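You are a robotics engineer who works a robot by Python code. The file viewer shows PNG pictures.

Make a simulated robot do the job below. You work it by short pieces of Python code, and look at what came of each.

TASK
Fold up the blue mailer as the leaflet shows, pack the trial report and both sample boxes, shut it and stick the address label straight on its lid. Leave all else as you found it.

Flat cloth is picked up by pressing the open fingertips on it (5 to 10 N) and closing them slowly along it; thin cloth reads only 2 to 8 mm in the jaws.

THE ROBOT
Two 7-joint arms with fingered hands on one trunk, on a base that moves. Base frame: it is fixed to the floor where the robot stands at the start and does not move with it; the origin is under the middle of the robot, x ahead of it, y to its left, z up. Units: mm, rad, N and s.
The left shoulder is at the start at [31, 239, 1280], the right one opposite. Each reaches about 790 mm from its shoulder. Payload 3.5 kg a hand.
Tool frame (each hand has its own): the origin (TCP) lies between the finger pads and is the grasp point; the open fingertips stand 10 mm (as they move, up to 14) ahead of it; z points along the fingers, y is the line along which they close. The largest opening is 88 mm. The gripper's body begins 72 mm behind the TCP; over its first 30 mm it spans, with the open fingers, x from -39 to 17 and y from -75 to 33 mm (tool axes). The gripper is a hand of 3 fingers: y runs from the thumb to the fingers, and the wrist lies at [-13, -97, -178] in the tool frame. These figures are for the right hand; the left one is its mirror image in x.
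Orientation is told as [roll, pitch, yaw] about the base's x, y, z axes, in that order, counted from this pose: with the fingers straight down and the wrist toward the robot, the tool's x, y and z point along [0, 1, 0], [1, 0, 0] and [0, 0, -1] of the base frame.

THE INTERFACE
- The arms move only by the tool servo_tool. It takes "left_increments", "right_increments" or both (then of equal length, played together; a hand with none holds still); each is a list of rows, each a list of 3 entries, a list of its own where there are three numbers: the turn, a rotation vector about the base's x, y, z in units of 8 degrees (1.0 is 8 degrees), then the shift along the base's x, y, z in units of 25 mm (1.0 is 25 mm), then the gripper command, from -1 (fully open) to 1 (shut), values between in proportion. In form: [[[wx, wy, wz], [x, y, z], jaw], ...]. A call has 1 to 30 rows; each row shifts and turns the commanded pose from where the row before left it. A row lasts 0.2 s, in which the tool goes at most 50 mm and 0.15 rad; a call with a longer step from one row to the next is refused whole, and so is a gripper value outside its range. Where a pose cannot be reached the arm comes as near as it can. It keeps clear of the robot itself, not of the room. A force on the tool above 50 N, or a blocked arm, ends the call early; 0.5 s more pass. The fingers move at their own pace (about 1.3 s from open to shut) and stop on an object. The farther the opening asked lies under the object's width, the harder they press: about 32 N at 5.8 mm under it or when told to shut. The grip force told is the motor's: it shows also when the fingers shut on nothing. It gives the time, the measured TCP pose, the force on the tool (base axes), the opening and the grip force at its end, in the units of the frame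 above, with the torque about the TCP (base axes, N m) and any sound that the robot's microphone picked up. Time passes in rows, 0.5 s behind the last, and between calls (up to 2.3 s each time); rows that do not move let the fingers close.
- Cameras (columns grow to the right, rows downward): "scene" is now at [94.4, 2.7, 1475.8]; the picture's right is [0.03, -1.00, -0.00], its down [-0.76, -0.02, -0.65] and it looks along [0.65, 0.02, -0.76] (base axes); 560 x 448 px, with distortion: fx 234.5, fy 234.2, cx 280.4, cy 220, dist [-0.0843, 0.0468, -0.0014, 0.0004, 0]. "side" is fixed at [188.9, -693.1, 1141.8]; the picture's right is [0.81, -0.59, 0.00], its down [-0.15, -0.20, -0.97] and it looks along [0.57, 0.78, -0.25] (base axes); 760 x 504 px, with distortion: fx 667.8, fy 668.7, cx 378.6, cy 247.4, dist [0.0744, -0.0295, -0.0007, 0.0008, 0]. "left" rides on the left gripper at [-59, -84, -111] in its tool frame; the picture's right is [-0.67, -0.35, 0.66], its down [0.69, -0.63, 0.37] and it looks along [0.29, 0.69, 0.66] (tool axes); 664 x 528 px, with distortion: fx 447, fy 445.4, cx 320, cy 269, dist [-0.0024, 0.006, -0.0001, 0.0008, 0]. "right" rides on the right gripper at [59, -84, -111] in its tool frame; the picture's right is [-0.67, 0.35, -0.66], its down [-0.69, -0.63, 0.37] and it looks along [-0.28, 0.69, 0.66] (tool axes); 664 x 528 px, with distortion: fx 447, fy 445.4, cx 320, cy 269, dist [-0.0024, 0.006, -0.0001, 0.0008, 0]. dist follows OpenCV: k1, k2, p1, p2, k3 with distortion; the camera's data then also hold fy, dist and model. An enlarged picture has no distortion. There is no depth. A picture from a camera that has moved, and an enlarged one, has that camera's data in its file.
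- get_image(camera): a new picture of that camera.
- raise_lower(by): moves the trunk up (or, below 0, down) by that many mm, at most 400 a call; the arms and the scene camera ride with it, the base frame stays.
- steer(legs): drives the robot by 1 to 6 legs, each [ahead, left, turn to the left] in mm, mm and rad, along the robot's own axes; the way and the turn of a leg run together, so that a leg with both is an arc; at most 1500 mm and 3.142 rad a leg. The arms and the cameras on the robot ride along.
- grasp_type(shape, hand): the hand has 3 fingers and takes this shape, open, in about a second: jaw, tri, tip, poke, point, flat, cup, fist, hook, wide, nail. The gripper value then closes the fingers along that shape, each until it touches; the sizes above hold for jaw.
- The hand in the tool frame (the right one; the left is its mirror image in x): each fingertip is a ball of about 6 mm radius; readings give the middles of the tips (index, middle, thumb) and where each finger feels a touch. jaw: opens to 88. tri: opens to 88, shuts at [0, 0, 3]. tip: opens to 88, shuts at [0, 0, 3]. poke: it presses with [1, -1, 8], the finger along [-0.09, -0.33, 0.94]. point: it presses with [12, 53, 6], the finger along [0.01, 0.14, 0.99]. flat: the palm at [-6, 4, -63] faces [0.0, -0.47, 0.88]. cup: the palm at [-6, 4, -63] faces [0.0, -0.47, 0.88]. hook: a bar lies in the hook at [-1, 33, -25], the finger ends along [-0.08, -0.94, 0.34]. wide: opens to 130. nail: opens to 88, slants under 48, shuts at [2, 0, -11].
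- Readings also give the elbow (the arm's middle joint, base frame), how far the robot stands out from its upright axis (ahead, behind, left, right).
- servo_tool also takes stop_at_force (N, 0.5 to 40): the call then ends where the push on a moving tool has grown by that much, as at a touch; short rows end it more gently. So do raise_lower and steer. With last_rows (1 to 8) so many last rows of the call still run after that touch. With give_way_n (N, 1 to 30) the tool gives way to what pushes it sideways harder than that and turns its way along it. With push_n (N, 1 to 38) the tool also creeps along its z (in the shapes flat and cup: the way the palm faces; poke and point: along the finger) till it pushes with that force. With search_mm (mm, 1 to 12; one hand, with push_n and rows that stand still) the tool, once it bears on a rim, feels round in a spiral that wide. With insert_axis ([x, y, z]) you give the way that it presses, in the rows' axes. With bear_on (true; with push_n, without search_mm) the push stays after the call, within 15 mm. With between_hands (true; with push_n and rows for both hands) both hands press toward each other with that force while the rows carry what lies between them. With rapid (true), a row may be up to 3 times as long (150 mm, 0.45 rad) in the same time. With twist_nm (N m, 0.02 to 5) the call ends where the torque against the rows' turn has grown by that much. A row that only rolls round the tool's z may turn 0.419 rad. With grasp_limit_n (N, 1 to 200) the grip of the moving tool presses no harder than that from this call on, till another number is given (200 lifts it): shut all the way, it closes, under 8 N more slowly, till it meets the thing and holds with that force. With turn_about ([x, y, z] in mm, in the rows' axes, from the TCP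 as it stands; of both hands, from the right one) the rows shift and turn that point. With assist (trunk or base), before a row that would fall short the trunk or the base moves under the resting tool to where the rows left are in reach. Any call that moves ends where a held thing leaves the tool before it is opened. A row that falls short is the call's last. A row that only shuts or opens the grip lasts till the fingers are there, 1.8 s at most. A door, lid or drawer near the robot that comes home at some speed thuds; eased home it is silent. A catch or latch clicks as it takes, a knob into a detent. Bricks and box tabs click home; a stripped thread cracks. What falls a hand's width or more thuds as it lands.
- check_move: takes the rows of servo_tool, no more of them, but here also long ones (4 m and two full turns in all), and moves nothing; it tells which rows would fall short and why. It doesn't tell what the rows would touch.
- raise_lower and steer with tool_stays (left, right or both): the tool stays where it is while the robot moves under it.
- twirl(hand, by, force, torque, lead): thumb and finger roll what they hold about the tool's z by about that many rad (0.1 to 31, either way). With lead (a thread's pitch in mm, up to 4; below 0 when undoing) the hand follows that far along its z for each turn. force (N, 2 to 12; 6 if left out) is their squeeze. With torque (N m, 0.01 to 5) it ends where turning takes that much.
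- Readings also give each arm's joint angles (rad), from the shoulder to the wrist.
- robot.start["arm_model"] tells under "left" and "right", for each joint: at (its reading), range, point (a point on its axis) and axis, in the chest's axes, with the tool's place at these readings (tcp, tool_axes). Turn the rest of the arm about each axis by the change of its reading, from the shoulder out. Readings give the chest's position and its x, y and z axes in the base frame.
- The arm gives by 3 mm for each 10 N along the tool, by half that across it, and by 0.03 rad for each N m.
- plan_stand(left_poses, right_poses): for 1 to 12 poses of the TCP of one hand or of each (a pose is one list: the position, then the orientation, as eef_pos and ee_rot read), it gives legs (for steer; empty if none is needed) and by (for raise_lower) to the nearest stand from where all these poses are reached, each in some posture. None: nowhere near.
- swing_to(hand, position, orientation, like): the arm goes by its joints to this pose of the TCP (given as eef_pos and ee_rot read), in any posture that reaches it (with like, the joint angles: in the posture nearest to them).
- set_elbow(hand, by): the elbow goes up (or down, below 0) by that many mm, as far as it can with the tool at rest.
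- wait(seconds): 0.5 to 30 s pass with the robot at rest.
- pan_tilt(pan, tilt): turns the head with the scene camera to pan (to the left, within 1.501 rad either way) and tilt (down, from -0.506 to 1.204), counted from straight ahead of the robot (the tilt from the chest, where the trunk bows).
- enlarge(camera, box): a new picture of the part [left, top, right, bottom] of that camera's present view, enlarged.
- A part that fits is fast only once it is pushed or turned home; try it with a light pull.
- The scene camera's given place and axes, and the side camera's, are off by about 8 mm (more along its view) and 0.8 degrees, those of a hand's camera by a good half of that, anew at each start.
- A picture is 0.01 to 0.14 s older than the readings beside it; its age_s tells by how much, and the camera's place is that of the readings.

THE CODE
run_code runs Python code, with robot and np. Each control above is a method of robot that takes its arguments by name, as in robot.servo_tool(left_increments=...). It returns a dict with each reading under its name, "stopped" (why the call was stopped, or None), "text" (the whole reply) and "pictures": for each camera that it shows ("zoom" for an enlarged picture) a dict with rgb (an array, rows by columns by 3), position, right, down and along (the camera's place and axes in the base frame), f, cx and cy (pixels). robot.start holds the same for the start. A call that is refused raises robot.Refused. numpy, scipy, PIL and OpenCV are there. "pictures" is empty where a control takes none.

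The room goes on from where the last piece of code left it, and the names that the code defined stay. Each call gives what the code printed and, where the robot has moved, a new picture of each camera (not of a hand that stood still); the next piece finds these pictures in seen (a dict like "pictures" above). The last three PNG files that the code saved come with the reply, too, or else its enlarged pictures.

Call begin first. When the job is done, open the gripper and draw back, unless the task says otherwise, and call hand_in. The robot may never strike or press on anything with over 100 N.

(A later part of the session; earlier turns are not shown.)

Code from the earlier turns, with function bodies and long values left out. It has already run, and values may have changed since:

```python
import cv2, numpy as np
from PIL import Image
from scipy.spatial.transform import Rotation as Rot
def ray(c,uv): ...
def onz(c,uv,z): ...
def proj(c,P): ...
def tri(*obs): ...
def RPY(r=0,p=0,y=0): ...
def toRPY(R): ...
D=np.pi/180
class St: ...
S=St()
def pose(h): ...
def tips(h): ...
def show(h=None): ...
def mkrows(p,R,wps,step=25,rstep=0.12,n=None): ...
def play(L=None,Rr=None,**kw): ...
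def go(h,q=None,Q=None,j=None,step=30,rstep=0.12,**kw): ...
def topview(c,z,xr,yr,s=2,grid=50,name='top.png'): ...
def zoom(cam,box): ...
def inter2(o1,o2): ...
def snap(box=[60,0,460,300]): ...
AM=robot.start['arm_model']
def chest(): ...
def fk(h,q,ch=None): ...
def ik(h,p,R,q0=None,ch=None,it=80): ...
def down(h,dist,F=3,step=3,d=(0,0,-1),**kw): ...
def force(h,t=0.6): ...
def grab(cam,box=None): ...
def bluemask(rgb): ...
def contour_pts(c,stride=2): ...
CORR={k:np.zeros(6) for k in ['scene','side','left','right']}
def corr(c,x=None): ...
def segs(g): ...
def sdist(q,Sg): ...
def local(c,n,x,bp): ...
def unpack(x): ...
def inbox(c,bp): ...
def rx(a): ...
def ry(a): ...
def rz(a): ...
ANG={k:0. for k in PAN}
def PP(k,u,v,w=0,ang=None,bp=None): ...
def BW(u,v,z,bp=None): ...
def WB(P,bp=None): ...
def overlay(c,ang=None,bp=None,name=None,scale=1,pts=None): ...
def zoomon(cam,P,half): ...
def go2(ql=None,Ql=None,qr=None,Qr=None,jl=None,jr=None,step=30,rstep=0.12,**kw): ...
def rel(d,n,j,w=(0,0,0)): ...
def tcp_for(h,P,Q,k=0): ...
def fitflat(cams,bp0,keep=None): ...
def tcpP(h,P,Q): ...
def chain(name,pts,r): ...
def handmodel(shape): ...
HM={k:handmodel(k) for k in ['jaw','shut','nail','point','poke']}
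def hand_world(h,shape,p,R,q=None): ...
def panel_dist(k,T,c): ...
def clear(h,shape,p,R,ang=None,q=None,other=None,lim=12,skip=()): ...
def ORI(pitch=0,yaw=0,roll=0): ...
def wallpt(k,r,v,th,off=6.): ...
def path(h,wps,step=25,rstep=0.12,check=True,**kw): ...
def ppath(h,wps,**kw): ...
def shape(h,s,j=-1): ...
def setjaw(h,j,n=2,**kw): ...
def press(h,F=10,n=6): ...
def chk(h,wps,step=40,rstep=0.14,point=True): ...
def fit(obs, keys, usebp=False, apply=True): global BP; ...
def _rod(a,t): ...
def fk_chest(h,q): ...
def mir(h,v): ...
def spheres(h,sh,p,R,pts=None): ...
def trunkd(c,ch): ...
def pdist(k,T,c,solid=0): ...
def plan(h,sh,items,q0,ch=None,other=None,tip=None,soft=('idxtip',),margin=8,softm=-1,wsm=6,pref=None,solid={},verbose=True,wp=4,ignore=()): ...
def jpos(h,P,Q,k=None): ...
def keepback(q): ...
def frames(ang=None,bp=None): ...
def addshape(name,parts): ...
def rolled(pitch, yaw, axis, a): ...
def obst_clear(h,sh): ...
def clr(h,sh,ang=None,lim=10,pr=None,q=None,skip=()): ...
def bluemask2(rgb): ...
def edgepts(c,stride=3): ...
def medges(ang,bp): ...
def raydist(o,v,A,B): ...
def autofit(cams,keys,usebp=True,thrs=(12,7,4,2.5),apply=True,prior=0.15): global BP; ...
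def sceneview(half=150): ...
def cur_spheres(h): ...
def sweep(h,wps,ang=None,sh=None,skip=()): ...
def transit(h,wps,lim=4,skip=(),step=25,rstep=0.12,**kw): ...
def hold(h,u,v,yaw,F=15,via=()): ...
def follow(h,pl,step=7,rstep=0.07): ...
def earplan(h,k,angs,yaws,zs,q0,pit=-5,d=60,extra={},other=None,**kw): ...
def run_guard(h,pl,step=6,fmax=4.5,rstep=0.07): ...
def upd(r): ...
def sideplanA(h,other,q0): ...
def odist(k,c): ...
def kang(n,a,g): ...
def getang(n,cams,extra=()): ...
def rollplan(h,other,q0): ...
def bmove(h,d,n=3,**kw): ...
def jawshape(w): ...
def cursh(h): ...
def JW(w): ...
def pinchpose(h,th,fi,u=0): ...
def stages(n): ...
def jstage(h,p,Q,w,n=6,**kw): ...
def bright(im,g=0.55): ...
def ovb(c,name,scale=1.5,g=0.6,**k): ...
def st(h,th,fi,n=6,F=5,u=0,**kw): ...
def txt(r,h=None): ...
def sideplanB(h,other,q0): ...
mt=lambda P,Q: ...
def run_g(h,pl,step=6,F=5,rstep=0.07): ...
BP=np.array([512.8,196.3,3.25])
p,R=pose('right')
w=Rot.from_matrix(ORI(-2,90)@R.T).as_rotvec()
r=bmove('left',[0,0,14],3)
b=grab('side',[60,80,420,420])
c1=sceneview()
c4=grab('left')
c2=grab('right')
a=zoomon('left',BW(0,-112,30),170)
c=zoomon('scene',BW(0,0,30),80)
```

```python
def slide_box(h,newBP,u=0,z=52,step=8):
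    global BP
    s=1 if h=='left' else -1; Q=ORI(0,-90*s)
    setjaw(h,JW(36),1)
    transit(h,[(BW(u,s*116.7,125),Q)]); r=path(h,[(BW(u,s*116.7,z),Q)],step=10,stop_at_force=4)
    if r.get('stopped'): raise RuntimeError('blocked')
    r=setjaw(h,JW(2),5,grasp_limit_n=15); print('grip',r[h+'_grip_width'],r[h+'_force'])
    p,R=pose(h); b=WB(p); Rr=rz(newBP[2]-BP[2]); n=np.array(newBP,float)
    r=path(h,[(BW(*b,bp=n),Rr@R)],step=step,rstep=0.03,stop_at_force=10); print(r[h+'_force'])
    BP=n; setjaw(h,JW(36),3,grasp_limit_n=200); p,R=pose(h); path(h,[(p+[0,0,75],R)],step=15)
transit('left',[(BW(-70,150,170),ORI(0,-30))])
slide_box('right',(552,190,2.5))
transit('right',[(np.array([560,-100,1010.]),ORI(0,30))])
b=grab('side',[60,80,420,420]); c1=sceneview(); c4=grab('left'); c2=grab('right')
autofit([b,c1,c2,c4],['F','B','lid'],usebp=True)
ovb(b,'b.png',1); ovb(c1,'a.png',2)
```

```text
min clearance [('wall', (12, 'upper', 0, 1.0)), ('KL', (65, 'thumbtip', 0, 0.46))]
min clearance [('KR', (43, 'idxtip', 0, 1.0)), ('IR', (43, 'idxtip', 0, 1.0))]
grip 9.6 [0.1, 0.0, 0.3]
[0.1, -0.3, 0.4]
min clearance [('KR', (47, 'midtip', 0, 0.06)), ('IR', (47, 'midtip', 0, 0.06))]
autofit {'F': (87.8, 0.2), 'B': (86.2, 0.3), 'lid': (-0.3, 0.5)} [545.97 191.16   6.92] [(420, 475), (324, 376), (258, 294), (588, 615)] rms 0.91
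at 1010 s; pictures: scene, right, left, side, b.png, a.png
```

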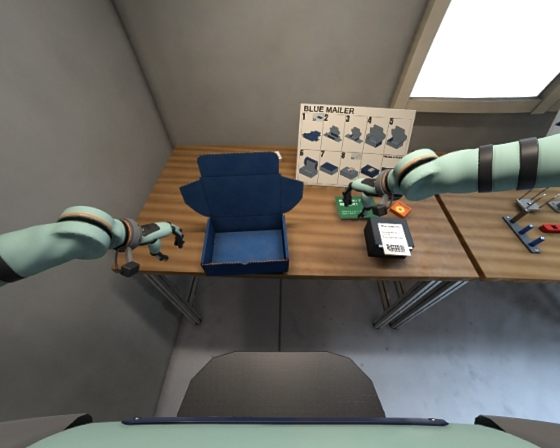

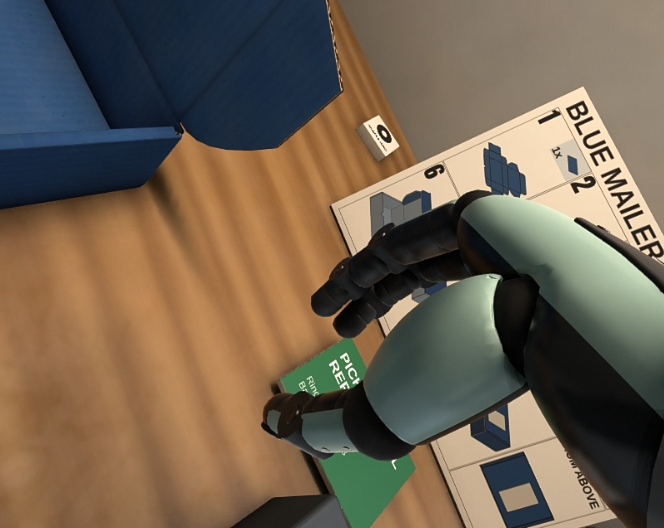

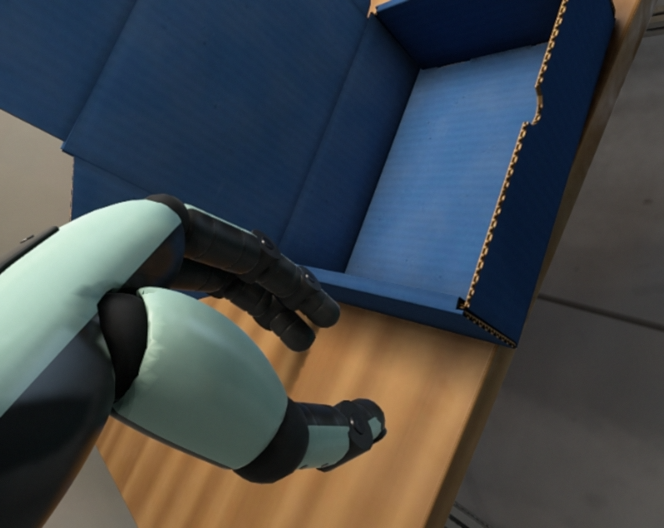

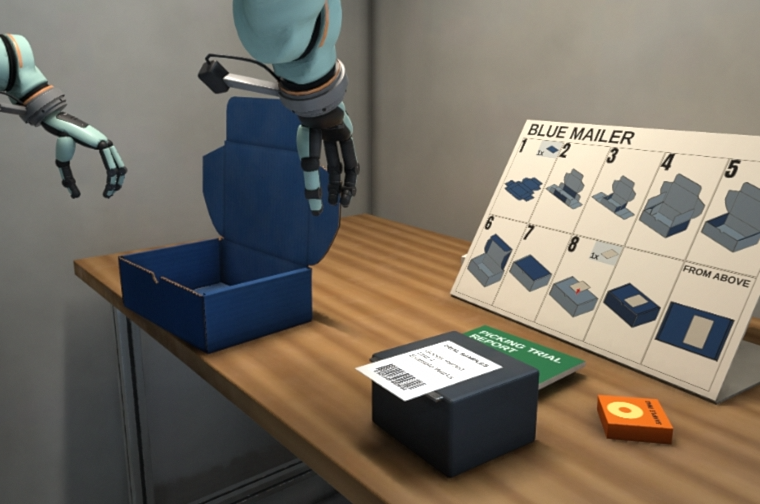

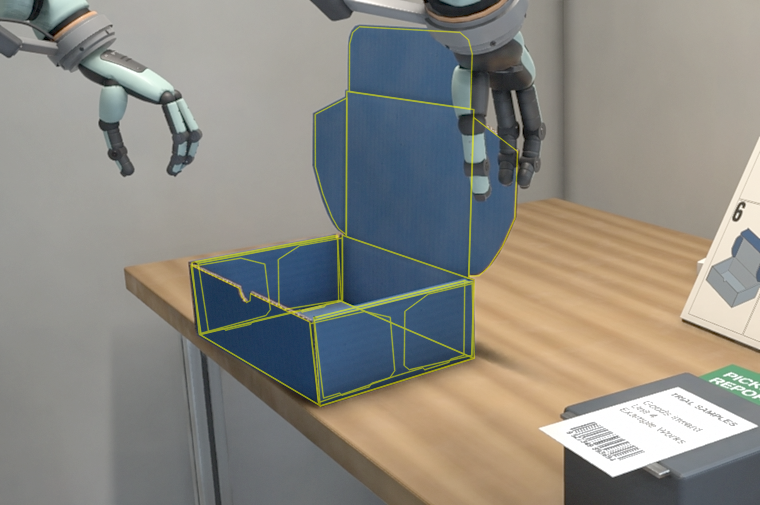

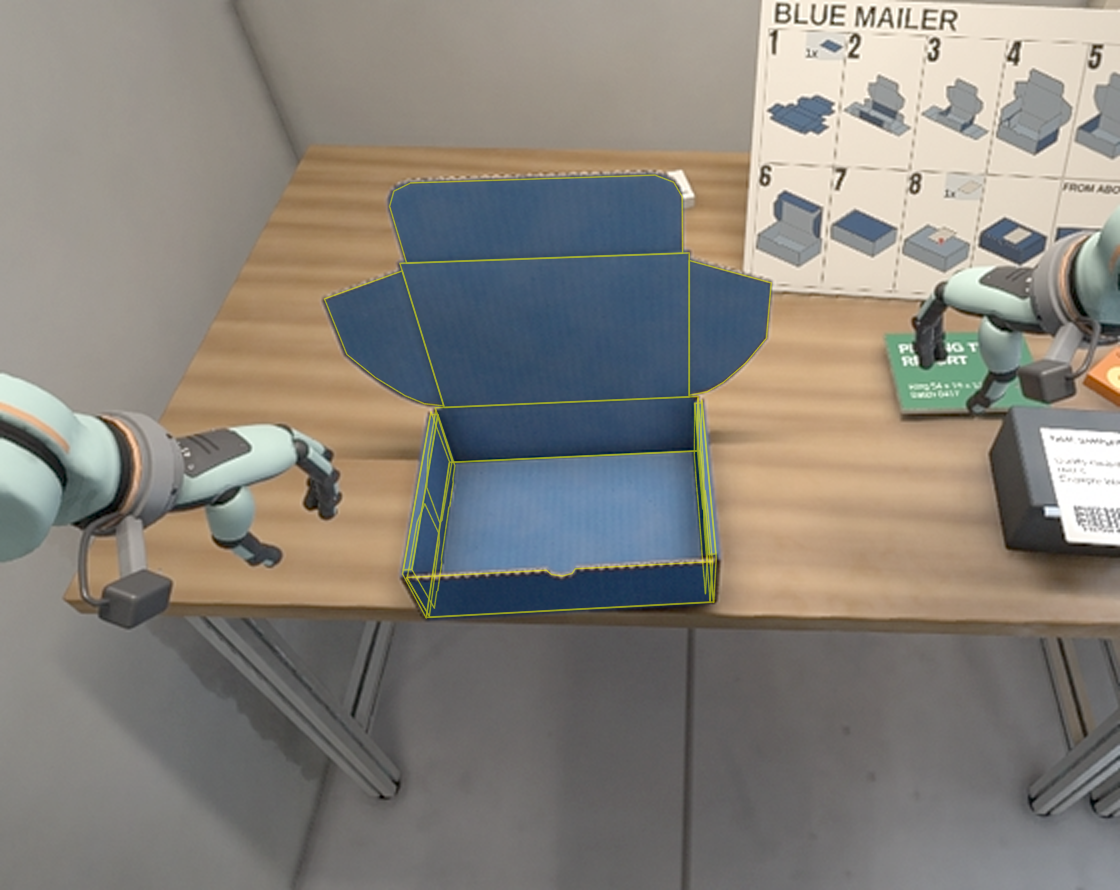

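```python
def rob(): return np.array(S.last['robot x, y, heading'],float)
def RW(a,l,z):
    x,y,t=rob(); return np.array([x+a*np.cos(t)-l*np.sin(t),y+a*np.sin(t)+l*np.cos(t),z])
def RO(pitch=0,yaw=0,roll=0): return RPY(roll*D,pitch*D,yaw*D+rob()[2])
def WO(pitch=0,yaw=0,roll=0): return RPY(roll*D,pitch*D,yaw*D)
def drive_to(X,Y,Tdeg,**kw):
    x,y,t=rob(); dx,dy=X-x,Y-y; legs=[]
    if np.hypot(dx,dy)>3: legs.append([float(dx*np.cos(t)+dy*np.sin(t)),float(-dx*np.sin(t)+dy*np.cos(t)),0.])
    if abs(Tdeg*D-t)>0.01: legs.append([0.,0.,float(Tdeg*D-t)])
    r=upd(robot.steer(legs=legs,**kw)); print('robot',rob(),r.get('stopped')); return r
print(S.last['left_elbow'])
transit('left',[(RW(330,200,1020),RO(0,-25))]); print(S.last['left_elbow'])
transit('right',[(RW(390,-170,1020),RO(0,15))])
drive_to(165,-30,0); show()
c1=zoomon('scene',np.array([730,-230,820.]),70); Image.fromarray(c1['rgb']).resize((1120,896)).save('a.png')
```

```text
[142.1, 590.2, 1200.1]
min clearance [('wall', (11, 'upper', 0, 0.11)), ('F', (88, 'midtip', 0, 0.11))]
CHECK left hand would fall short: row 4 (row 4: joint 4 at its end (1 is at the shoulder); short by 18.0 mm and 0.017 rad; another posture of the arm reaches the last pose; with assist the robot looks for a place from which the rows are in reach)
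left fingertips at the last pose, as now bent (base frame): [[397.0, 264.0, 1018.0], [403.0, 277.0, 1019.0], [359.0, 285.0, 1020.0]]
Traceback (most recent call last):
  File "code139", line 12, in <module>
    transit('left',[(RW(330,200,1020),RO(0,-25))]); print(S.last['left_elbow'])
    ~~~~~~~^^^^^^^^^^^^^^^^^^^^^^^^^^^^^^^^^^^^^^^
  File "code59", line 23, in transit
    for wp in wps: r=path(h,[wp],step=step,rstep=rstep,**kw)
                     ~~~~^^^^^^^^^^^^^^^^^^^^^^^^^^^^^^^^^^^
  File "code27", line 7, in path
    if 'every row is in reach' not in t: print('CHECK',t); raise RuntimeError('unreachable')
                                                           ^^^^^^^^^^^^^^^^^^^^^^^^^^^^^^^^^
RuntimeError: unreachable
at 1010 s; pictures: scene, side
```

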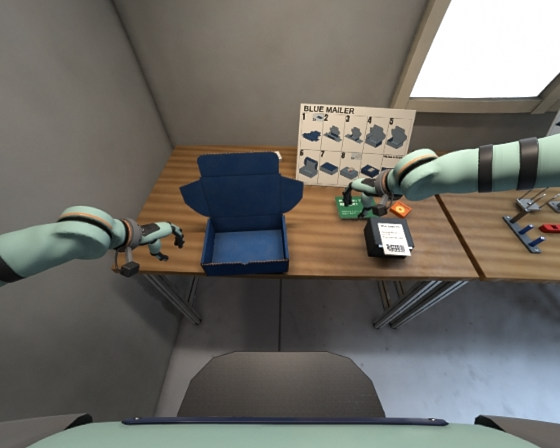

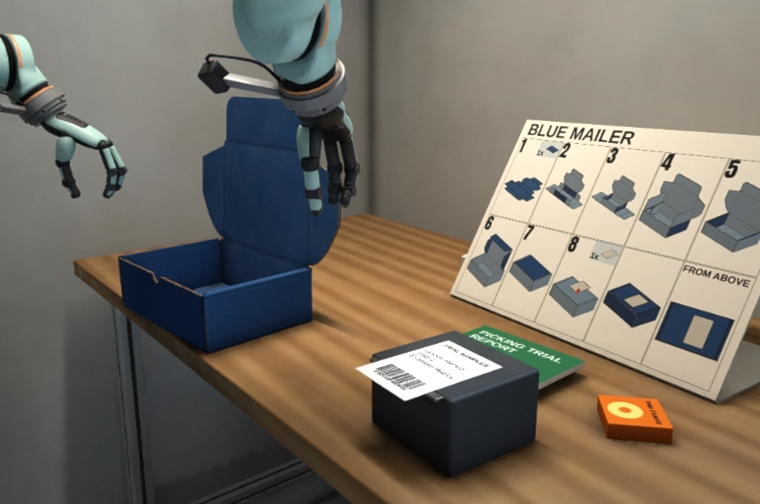

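```python
drive_to(60,-35,0); print(S.last['left_elbow'])
for P,Q in [(RW(380,230,950),RO(0,-20)),(RW(390,250,980),RO(-15,-10))]:
    print(chk('left',[(P,Q)],point=False)[:100])
transit('left',[(RW(380,230,950),RO(0,-20))]); print(S.last['left_elbow'])
transit('right',[(RW(420,-170,1000),RO(0,15))])
drive_to(160,-35,0); show()
c1=zoomon('scene',np.array([730,-230,820.]),70); Image.fromarray(c1['rgb']).resize((1120,896)).save('a.png')
```

```text
robot [ 62.6 -40.6  -0. ] None
[171.2, 486.3, 1199.7]
every row is in reach
every row is in reach
min clearance [('F', (65, 'idxtip', 0, 1.0)), ('KL', (98, 'thumbtip', 0, 0.25))]
[189.3, 465.6, 1145.3]
min clearance []
robot [157.4 -33.7  -0. ] None
left pos [540.1, 192.3, 949.1] rot [ -0.1   0.1 -20.3] F [0.6, -0.3, -0.3] w 30.8 ff 0.1 jaw
right pos [576.8, -205.9, 997.1] rot [ 0.  -0.2 14.7] F [0.2, -0.1, -0.4] w 35.0 ff 0.0 jaw
at 1016 s; pictures: scene, right, left, side, a.png
```

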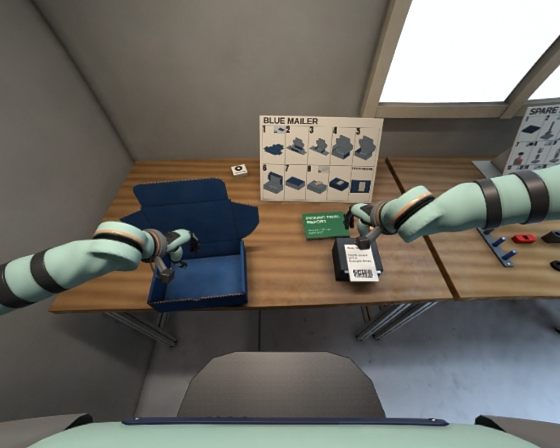

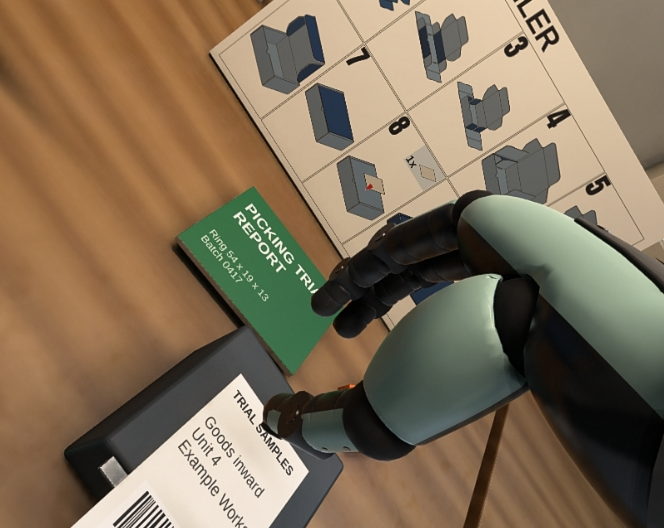

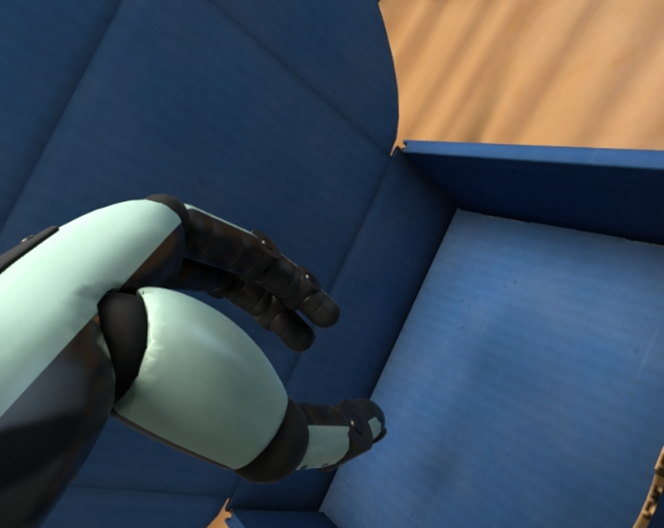

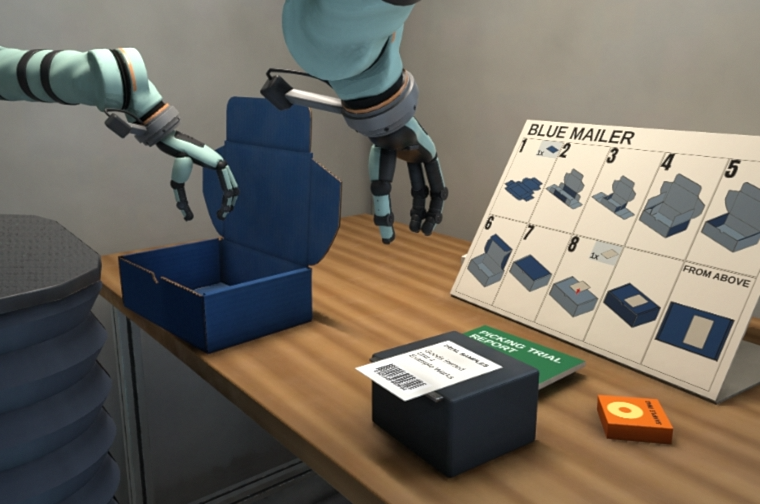

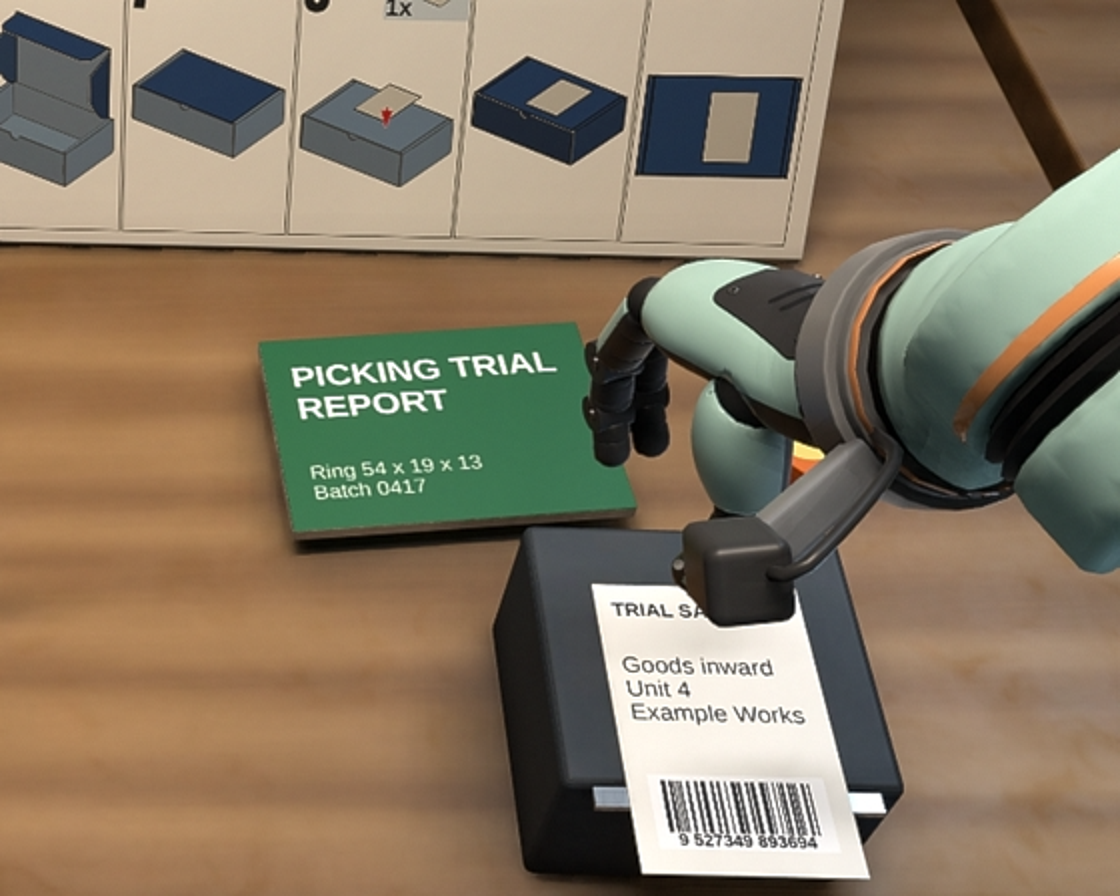

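```python
C1=corr(c1); s1=1120/c1['rgb'].shape[1]
a=grab('right',[150,160,390,400]); Image.fromarray(a['rgb']).save('a.png')
b=grab('side',[440,300,700,470]); Image.fromarray(b['rgb']).save('b.png')
C2=corr({**seen['right'],'cam':'right'})
f=lambda uv:(np.array(uv)+0.5)/s1-0.5
for nm,u1,u2 in [('FL',(259,341),(253,187)),('NL',(293,532),(178,238)),('NR',(636,508),(292,373))]:
    X,e=tri((C1,f(u1)),(C2,u2)); print(nm,np.round(X,1),np.round(e,1),np.round(onz(C1,f(u1),820),1),np.round(onz(C2,u2,820),1))
print(np.round(onz(C1,f((577,322)),820),1))
```

```text
FL [ 801.5 -108.5  810.2] [2. 2.] [ 790.7 -106.3  820. ] [ 793.4 -111.1  820. ]
NL [ 702.6 -118.   798.6] [1.7 1.7] [ 685.7 -114.8  820. ] [ 689.  -121.4  820. ]
NR [ 691.9 -258.2  832.6] [2.3 2.3] [ 699.  -260.7  820. ] [ 703.6 -264.5  820. ]
[ 803.3 -252.9  820. ]
at 1016 s; pictures: a.png, b.png
```

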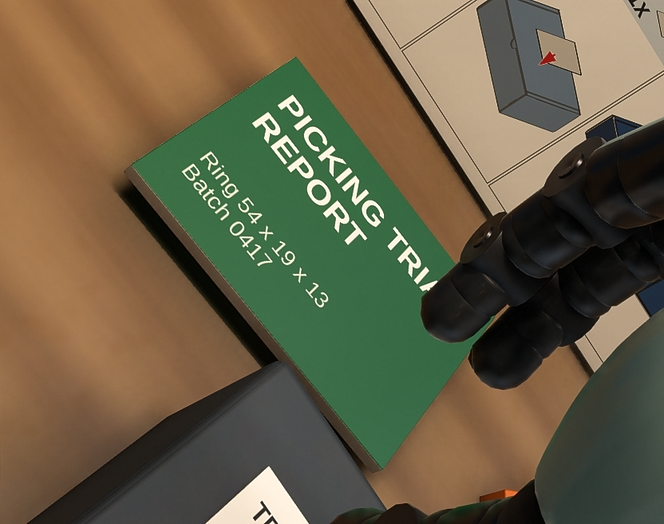

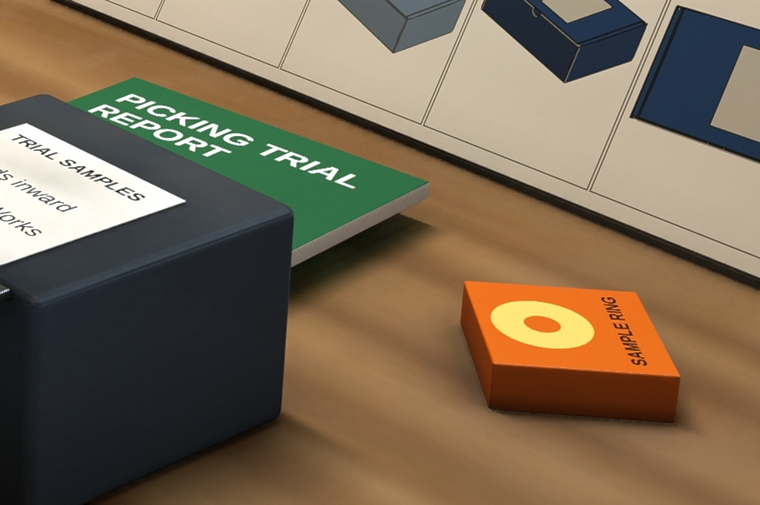

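```python
B=corr(b); A=corr(a)
print('FL',tri((C1,f((259,341))),(B,(135,78))), tri((A,(296,57)),(B,(135,78))))
print('FR',tri((C1,f((577,322))),(B,(429,184))))
X=tri((C1,f((577,322))),(B,(429,184)))[0]
o,d=ray(B,(429,196)); t=np.linalg.norm((X-o)[:2])/np.linalg.norm(d[:2]); print('bottom',o+t*d)
for uv in [(464,281),(638,292),(680,377),(493,365)]: print(np.round(onz(B,uv,818),1))
for uv in [(489,409),(676,421)]: print(np.round(onz(B,uv,800),1))
for uv in [(296,57),(133,165),(383,470)]: print(np.round(onz(A,uv,820),1))
print(CORR)
```

```text
FL (array([ 790.88, -106.26,  819.66]), [0.11490720719313928, 0.11490720719320219]) (array([ 788.17, -110.78,  823.14]), [2.072428995988294, 2.07242899598839])
FR (array([ 802.68, -252.59,  820.1 ]), [0.44483926163865106, 0.44483926163867626])
bottom [ 802.72 -252.65  814.79]
[ 749.  -307.8  818. ]
[ 790.3 -348.1  818. ]
[ 749.2 -388.4  818. ]
[ 708. -349.  818.]
[ 711.5 -346.7  800. ]
[ 753.6 -386.5  800. ]
[ 794.5 -110.6  820. ]
[ 690.6 -120.   820. ]
[ 703.2 -267.   820. ]
{'scene': array([-3.5 ,  7.05, -3.83, -9.15, -1.87,  4.9 ]), 'side': array([ 0.3 , -1.63, 13.59,  3.03, -2.37, -0.63]), 'left': array([ 0.98, -3.87,  0.14,  9.69, -2.16, -5.96]), 'right': array([-3.15, -4.38, -5.94,  2.53, -0.73,  2.27])}
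at 1016 s; pictures: none, as the robot has not moved
```

```python
shape('right','wide'); print(S.last['right_grip_width'],S.last['right_fingertips'])
for j in (-0.85,-0.7,-0.6,-0.5):
    r=setjaw('right',j,3); print(j,r['right_grip_width'],r['right_fingertips'])
r=setjaw('right',-1,3); print(list(HM))
```

```text
127.1 [[4.7, 70.2, -10.9], [-8.3, 68.5, -10.4], [-1.2, -69.4, -11.3]]
-0.85 119.7 [[5.4, 64.8, -7.6], [-9.0, 66.6, -6.9], [0.7, -65.8, -8.3]]
-0.7 109.9 [[4.9, 60.0, -3.5], [-8.6, 60.6, -2.9], [0.2, -60.6, -4.7]]
-0.6 104.2 [[5.3, 56.4, -1.8], [-9.4, 58.4, -1.5], [0.7, -58.4, -3.1]]
-0.5 98.6 [[4.6, 53.6, -0.6], [-8.7, 53.6, 0.3], [0.0, -55.1, -0.8]]
['jaw', 'shut', 'nail', 'point', 'poke', 'flat', 'j68', 'j61', 'j52', 'j46', 'j42', 'j35', 'j25', 'j13', 'j74', 'j69', 'j82', 'j27', 'j6', 'j83', 'j88', 'j78', 'j77', 'j31', 'j37']
at 1024 s; pictures: scene, right, side
```

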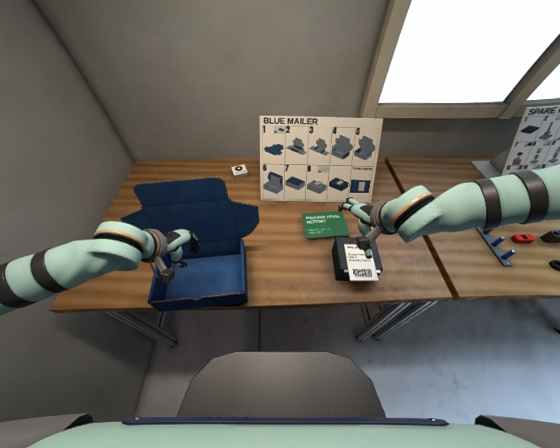

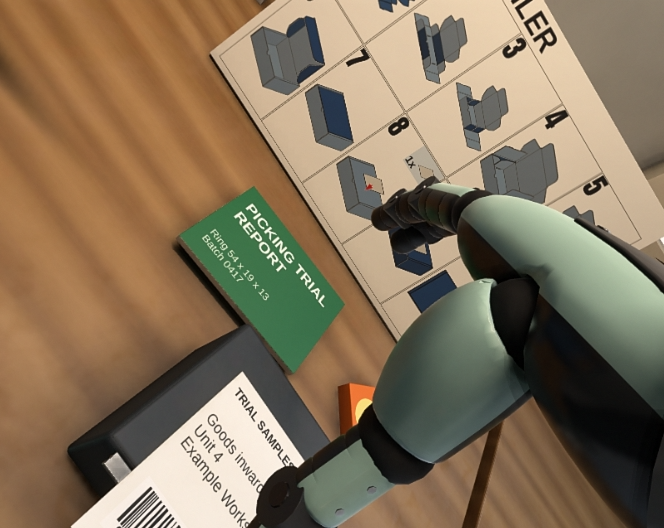

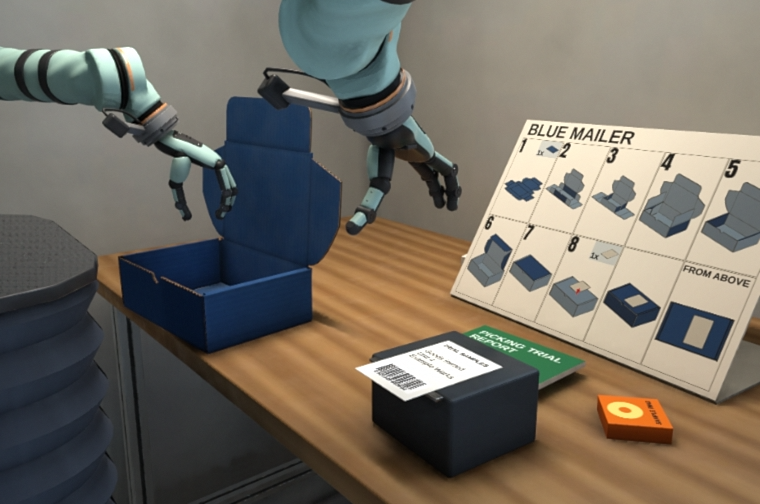

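```python
setjaw('right',-0.9,2)
QR_=WO(0,4.85); PRP=np.array([745.5,-183.5,815.])
transit('right',[(np.array([700,-185,950.]),QR_),(PRP+[0,0,35],QR_)])
print(np.round(tips('right'),1))
a=grab('right'); b=grab('side',[440,280,700,450]); c=zoomon('scene',np.array([745,-183,820.]),45)
REP=np.array([[790.8,-106.3,820],[803,-252.7,820],[699,-261,820],[686,-114.8,820]])
T_=tips('right'); P_=np.vstack([REP,T_])
overlay(a,name='a.png',pts=P_); overlay(b,name='b.png',pts=P_); overlay(c,name='c.png',pts=P_,scale=1.5)
```

```text
min clearance [('report', (19, 'midtip', 1, 1.0)), ('dispenser', (20, 'thumbtip', 1, 0.6))]
[[ 811.2 -174.3  859.2]
 [ 814.3 -187.3  858.2]
 [ 678.7 -190.9  859.3]]
at 1028 s; pictures: scene, right, side, a.png, b.png, c.png
```

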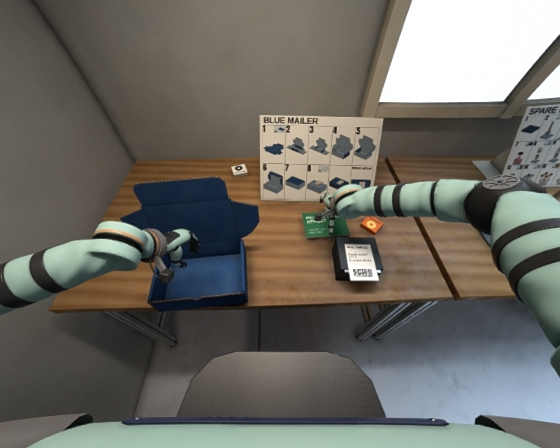

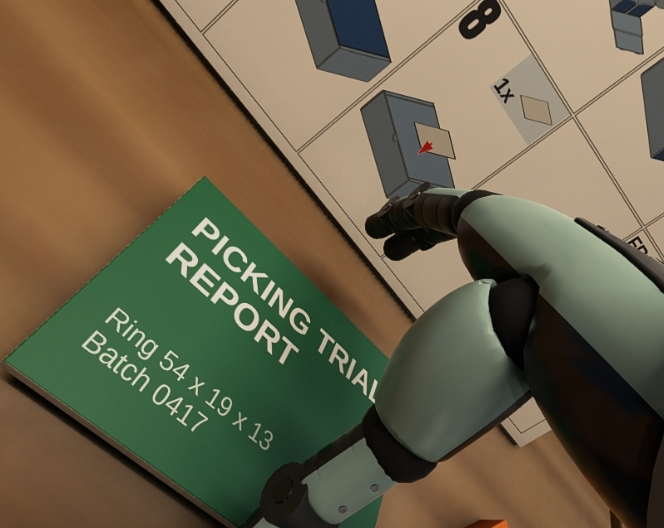

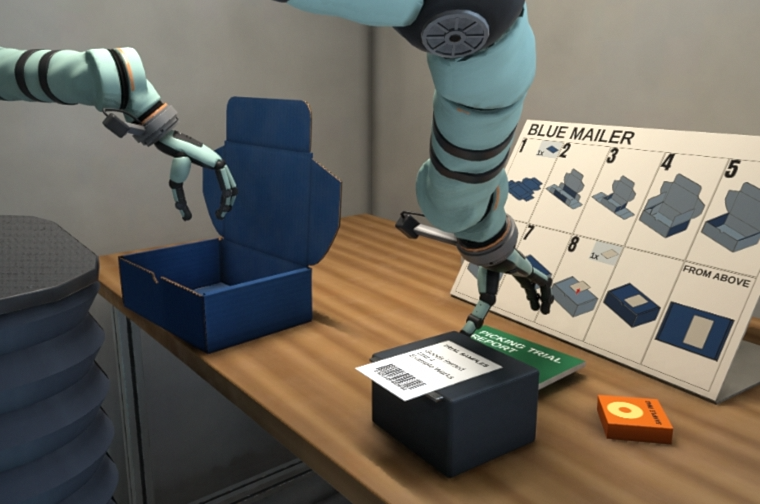

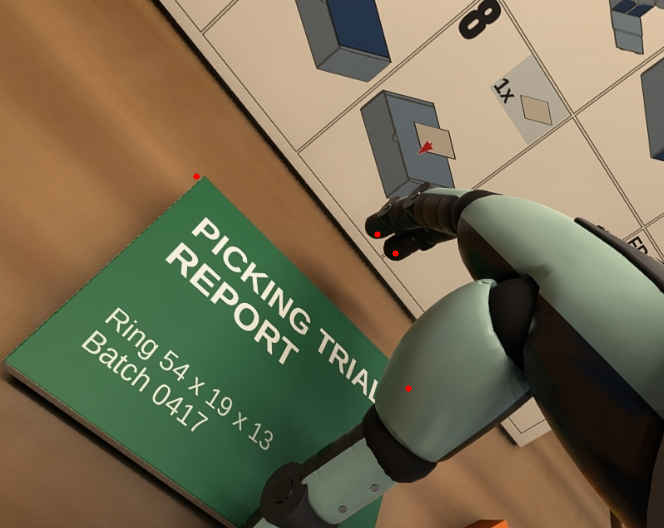

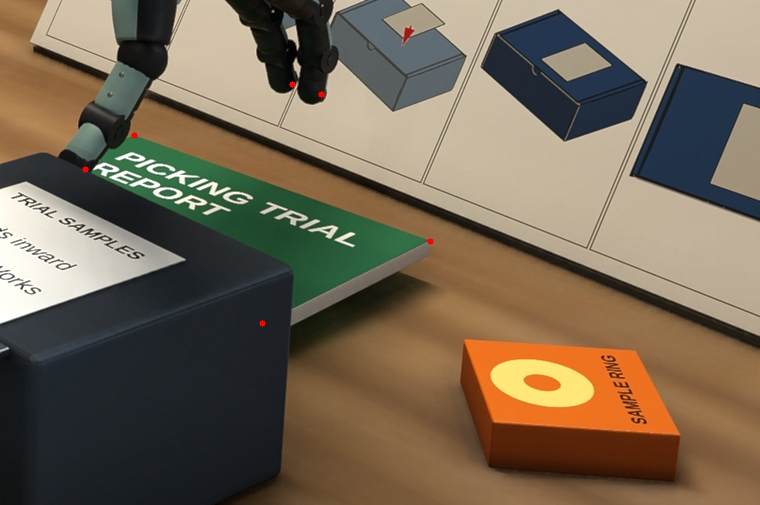

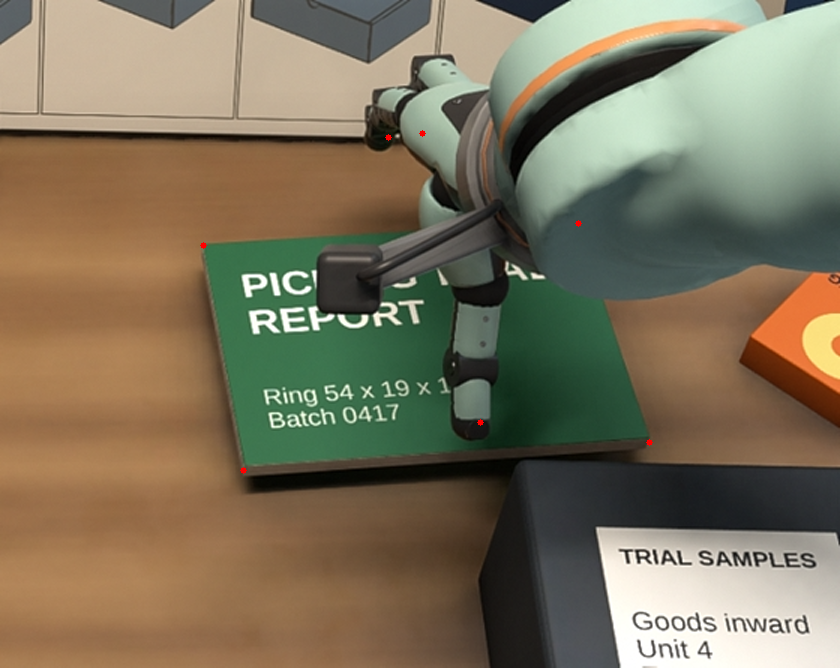

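```python
B=corr(b); C=corr(c); A=corr(a); f=lambda uv,s=1.5:(np.array(uv)+0.5)/s-0.5
X,e=tri((B,(281,80)),(C,f((378,136)))); print('idx',X-T_[0],e)
X,e=tri((B,(78,165)),(C,f((471,424)))); print('thumb',X-T_[2],e)
for z in (820,818,816): print(z,[np.round(onz(A,uv,z),1) for uv in [(205,177),(5,360)]])
```

```text
idx [-1.09  4.57  1.2 ] [0.5674554014017794, 0.5674554014017522]
thumb [-0.72  3.46  0.76] [0.2635568726322938, 0.2635568726323354]
820 [array([ 794.4, -108.4,  820. ]), array([ 691.9, -117.2,  820. ])]
818 [array([ 796.3, -108.1,  818. ]), array([ 692.4, -117.1,  818. ])]
816 [array([ 798.3, -107.9,  816. ]), array([ 692.9, -117. ,  816. ])]
at 1028 s; pictures: none, as the robot has not moved
```

```python
PRP=np.array([746.8,-186.5,814.3])
path('right',[(PRP+[0,0,20],QR_)],step=8)
r=path('right',[(PRP,QR_)],step=4,stop_at_force=3); print(r['right_eef_pos'],r['right_force'],r.get('right_touch'))
rows=[[[0,0,0],[0,0,0],j] for j in (-0.8,-0.72,-0.64,-0.56,-0.4,-0.4,-0.4,-0.4)]
r=play(None,rows,grasp_limit_n=18); txt(r,'right')
a=grab('right'); b=grab('side',[480,290,620,400]); Image.fromarray(b['rgb']).save('b.png')
```

```text
[745.6, -184.6, 814.4] [-0.1, 0.2, -0.3] None
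['clock: 1033.7', 'right_eef_pos: [744.4, -185.5, 815.9]', 'right_ee_rot: [-0.004, 0.0, 0.085]', 'right_force: [1.4, -0.3, 2.7]', 'right_mean force: [0.07, -0.03, 1.2]', 'right_moment: [0.01, 0.02, -0.06]', 'right_grip_width: 104.3', 'right_finger_force: 17.5', 'right_fingertips: [[4.9, 55.9, -1.4], [-9.0, 57.9, -1.6], [-0.6, -55.8, -1.9]]', 'right_touch: [[5.1, 53.1, -3.1], [-9.0, 54.0, -1.7], [0.0, -52.6, -2.9]]', 'stops so far: 2, the hardest at 51 N']
at 1034 s; pictures: scene, right, side, b.png
```

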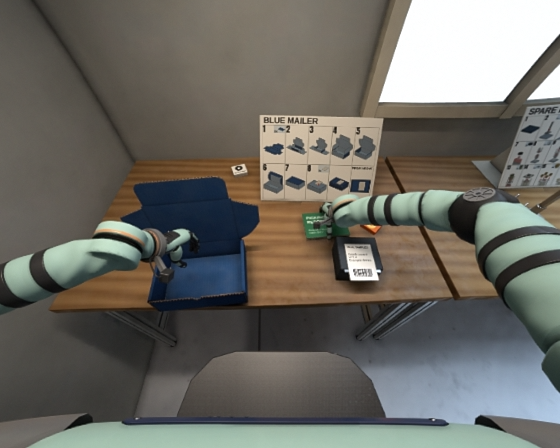

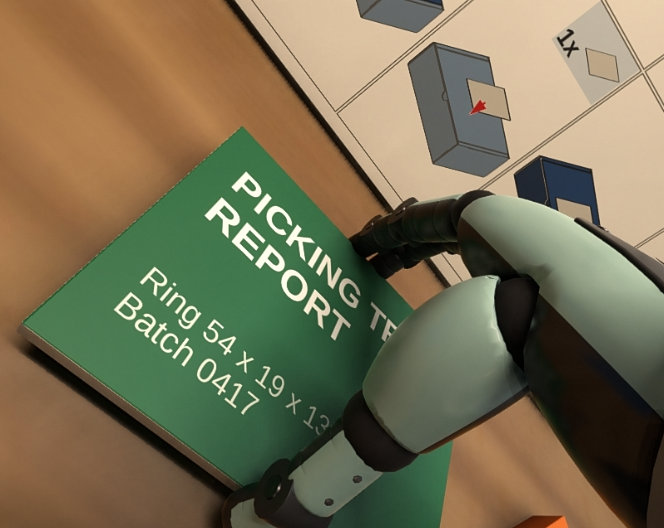

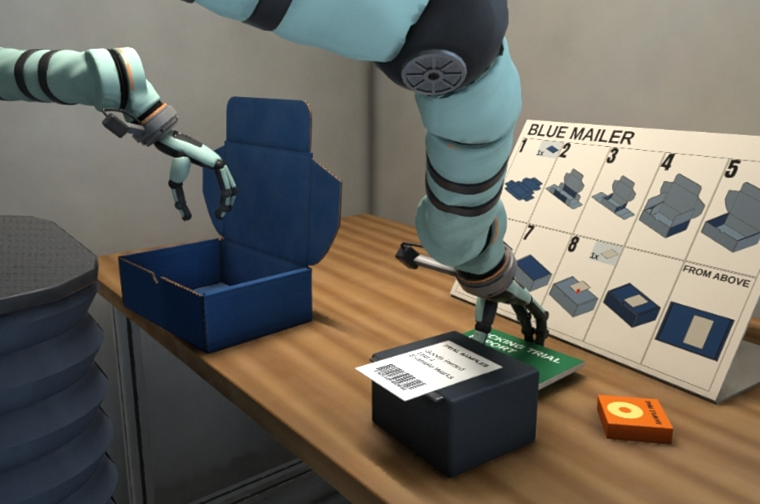

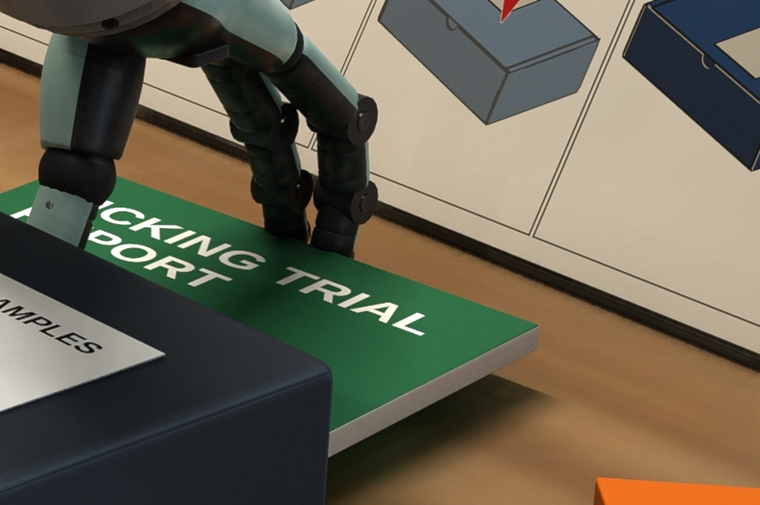

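```python
p,R=pose('right')
r=path('right',[(p+[0,0,8],R)],step=2); r=path('right',[(p+[0,0,40],R)],step=6); txt(r,'right')
transit('left',[(np.array([500,380,980.]),WO(0,-25))]); print(S.last['left_elbow'])
b=grab('side',[440,280,700,450]); Image.fromarray(b['rgb']).save('b.png')
```

```text
['clock: 1036.6', 'right_eef_pos: [742.3, -184.7, 856.3]', 'right_ee_rot: [-0.004, 0.0, 0.087]', 'right_force: [0.3, 0.0, -1.1]', 'right_moment: [-0.05, -0.01, 0.0]', 'right_grip_width: 103.3', 'right_finger_force: 18.1', 'right_fingertips: [[4.9, 55.9, -1.4], [-9.4, 57.1, -1.1], [0.1, -55.9, -2.3]]', 'right_touch: [[5.3, 53.3, -2.3], [-9.8, 52.7, -1.2], [0.3, -52.4, -3.4]]', 'stops so far: 2, the hardest at 51 N']
min clearance [('lid', (61, 'mid', 0, 0.06)), ('T', (67, 'palm', 0, 0.06))]
[209.1, 491.8, 1351.9]
at 1039 s; pictures: scene, right, left, side, b.png
```

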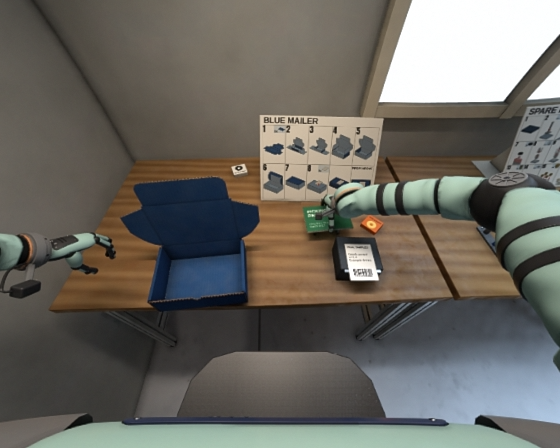

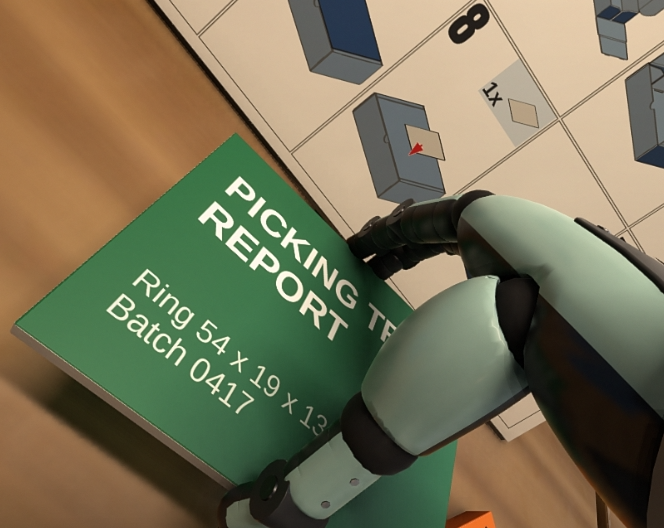

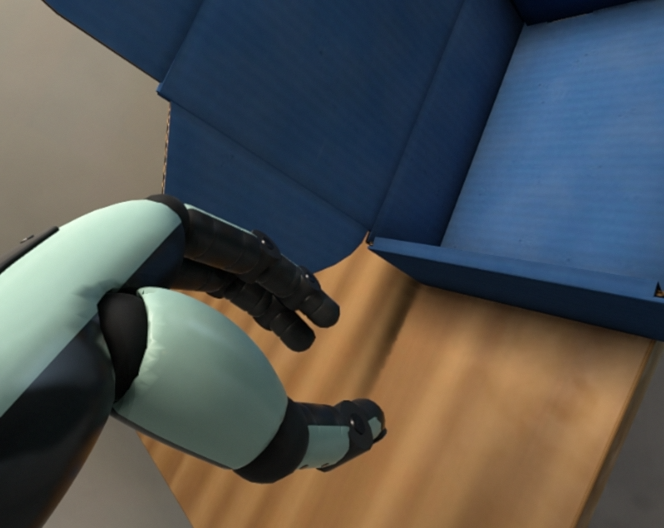

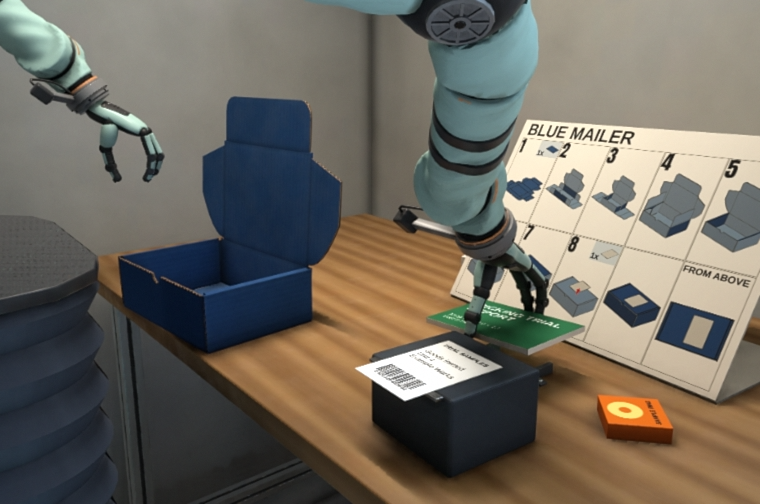

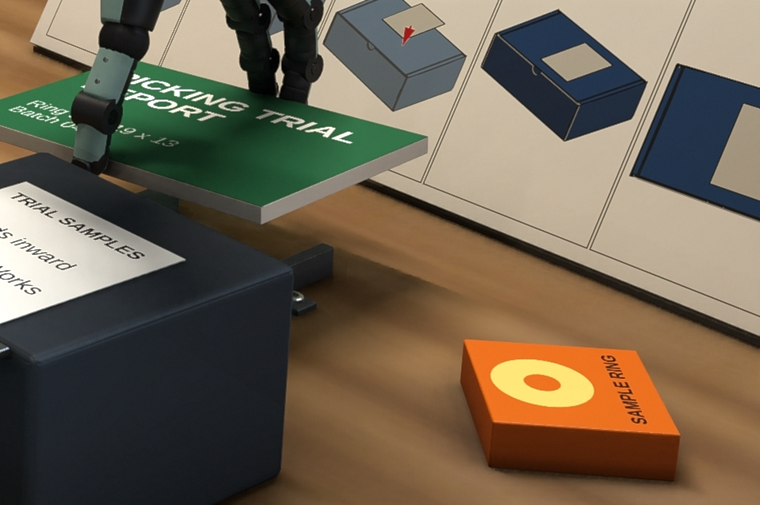

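```python
Q=ORI(0,0)
wps=[(np.array([735,-184,925.]),QR_),(BW(-8,-300,125),Q),(BW(-2,0,115),Q)]
print(sweep('right',wps)); print(chk('right',wps+[(BW(0,0,6),Q)],point=False))
for w in wps: r=path('right',[w],step=12,rstep=0.04)
txt(r,'right')
b=grab('side',[60,80,420,420]); c1=sceneview(); c4=grab('left'); c2=grab('right')
autofit([b,c1,c2,c4],['F','B','lid'],usebp=True)
T_=tips('right'); ovb(b,'b.png',1,pts=T_); ovb(c1,'a.png',2,pts=T_); ovb(c4,'c.png',1,pts=T_)
```

```text
{'dispenser': (31, 'thumbtip', 0, 0.33), 'report': (38, 'midtip', 0, 0.17), 'leaflet': (70, 'midtip', 0, 0.17), 'table': (60, 'midtip', 0, 0.17), 'DR': (34, 'midtip', 2, 0.58), 'F': (42, 'thumbtip', 2, 0.96), 'SR': (32, 'midtip', 2, 0.62), 'KR': (31, 'midtip', 2, 0.65), 'B': (44, 'midtip', 2, 1.0), 'lid': (32, 'midtip', 2, 1.0), 'eFR': (38, 'thumbtip', 2, 0.62), 'eBR': (35, 'midtip', 2, 0.65), 'IR': (31, 'midtip', 2, 0.65), 'T': (76, 'palm', 2, 1.0)}
right hand would fall short: row 17, 18 (row 17: the arm would meet the robot's body; short by 34.0 mm and 0.0 rad; the last pose is in reach with the trunk moved by -100.0 mm; with assist the robot looks for a place from which the rows are in reach)
STOPPED stopped in row 24 (right hand): the held thing left the tool; the commanded pose is now the measured one
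['clock: 1049.5', 'right_eef_pos: [545.5, 156.0, 914.4]', 'right_ee_rot: [-0.004, -0.003, 0.116]', 'right_force: [-0.7, 0.2, -0.4]', 'right_moment: [-0.02, -0.01, 0.01]', 'right_grip_width: 90.3', 'right_finger_force: 0.0', 'right_fingertips: [[5.3, 51.1, 2.1], [-9.4, 51.4, 1.4], [0.2, -50.6, 1.2]]', 'stops so far: 2, the hardest at 51 N', 'stopped in row 24 (right hand): the held thing left the tool; the commanded pose is now the measured one']
autofit {'F': (89.0, 0.3), 'B': (88.1, 0.3), 'lid': (-2.7, 0.5)} [547.61 191.42   6.96] [(426, 455), (301, 360), (269, 572), (276, 385)] rms 0.89
at 1049 s; pictures: scene, right, side, b.png, a.png, c.png
```

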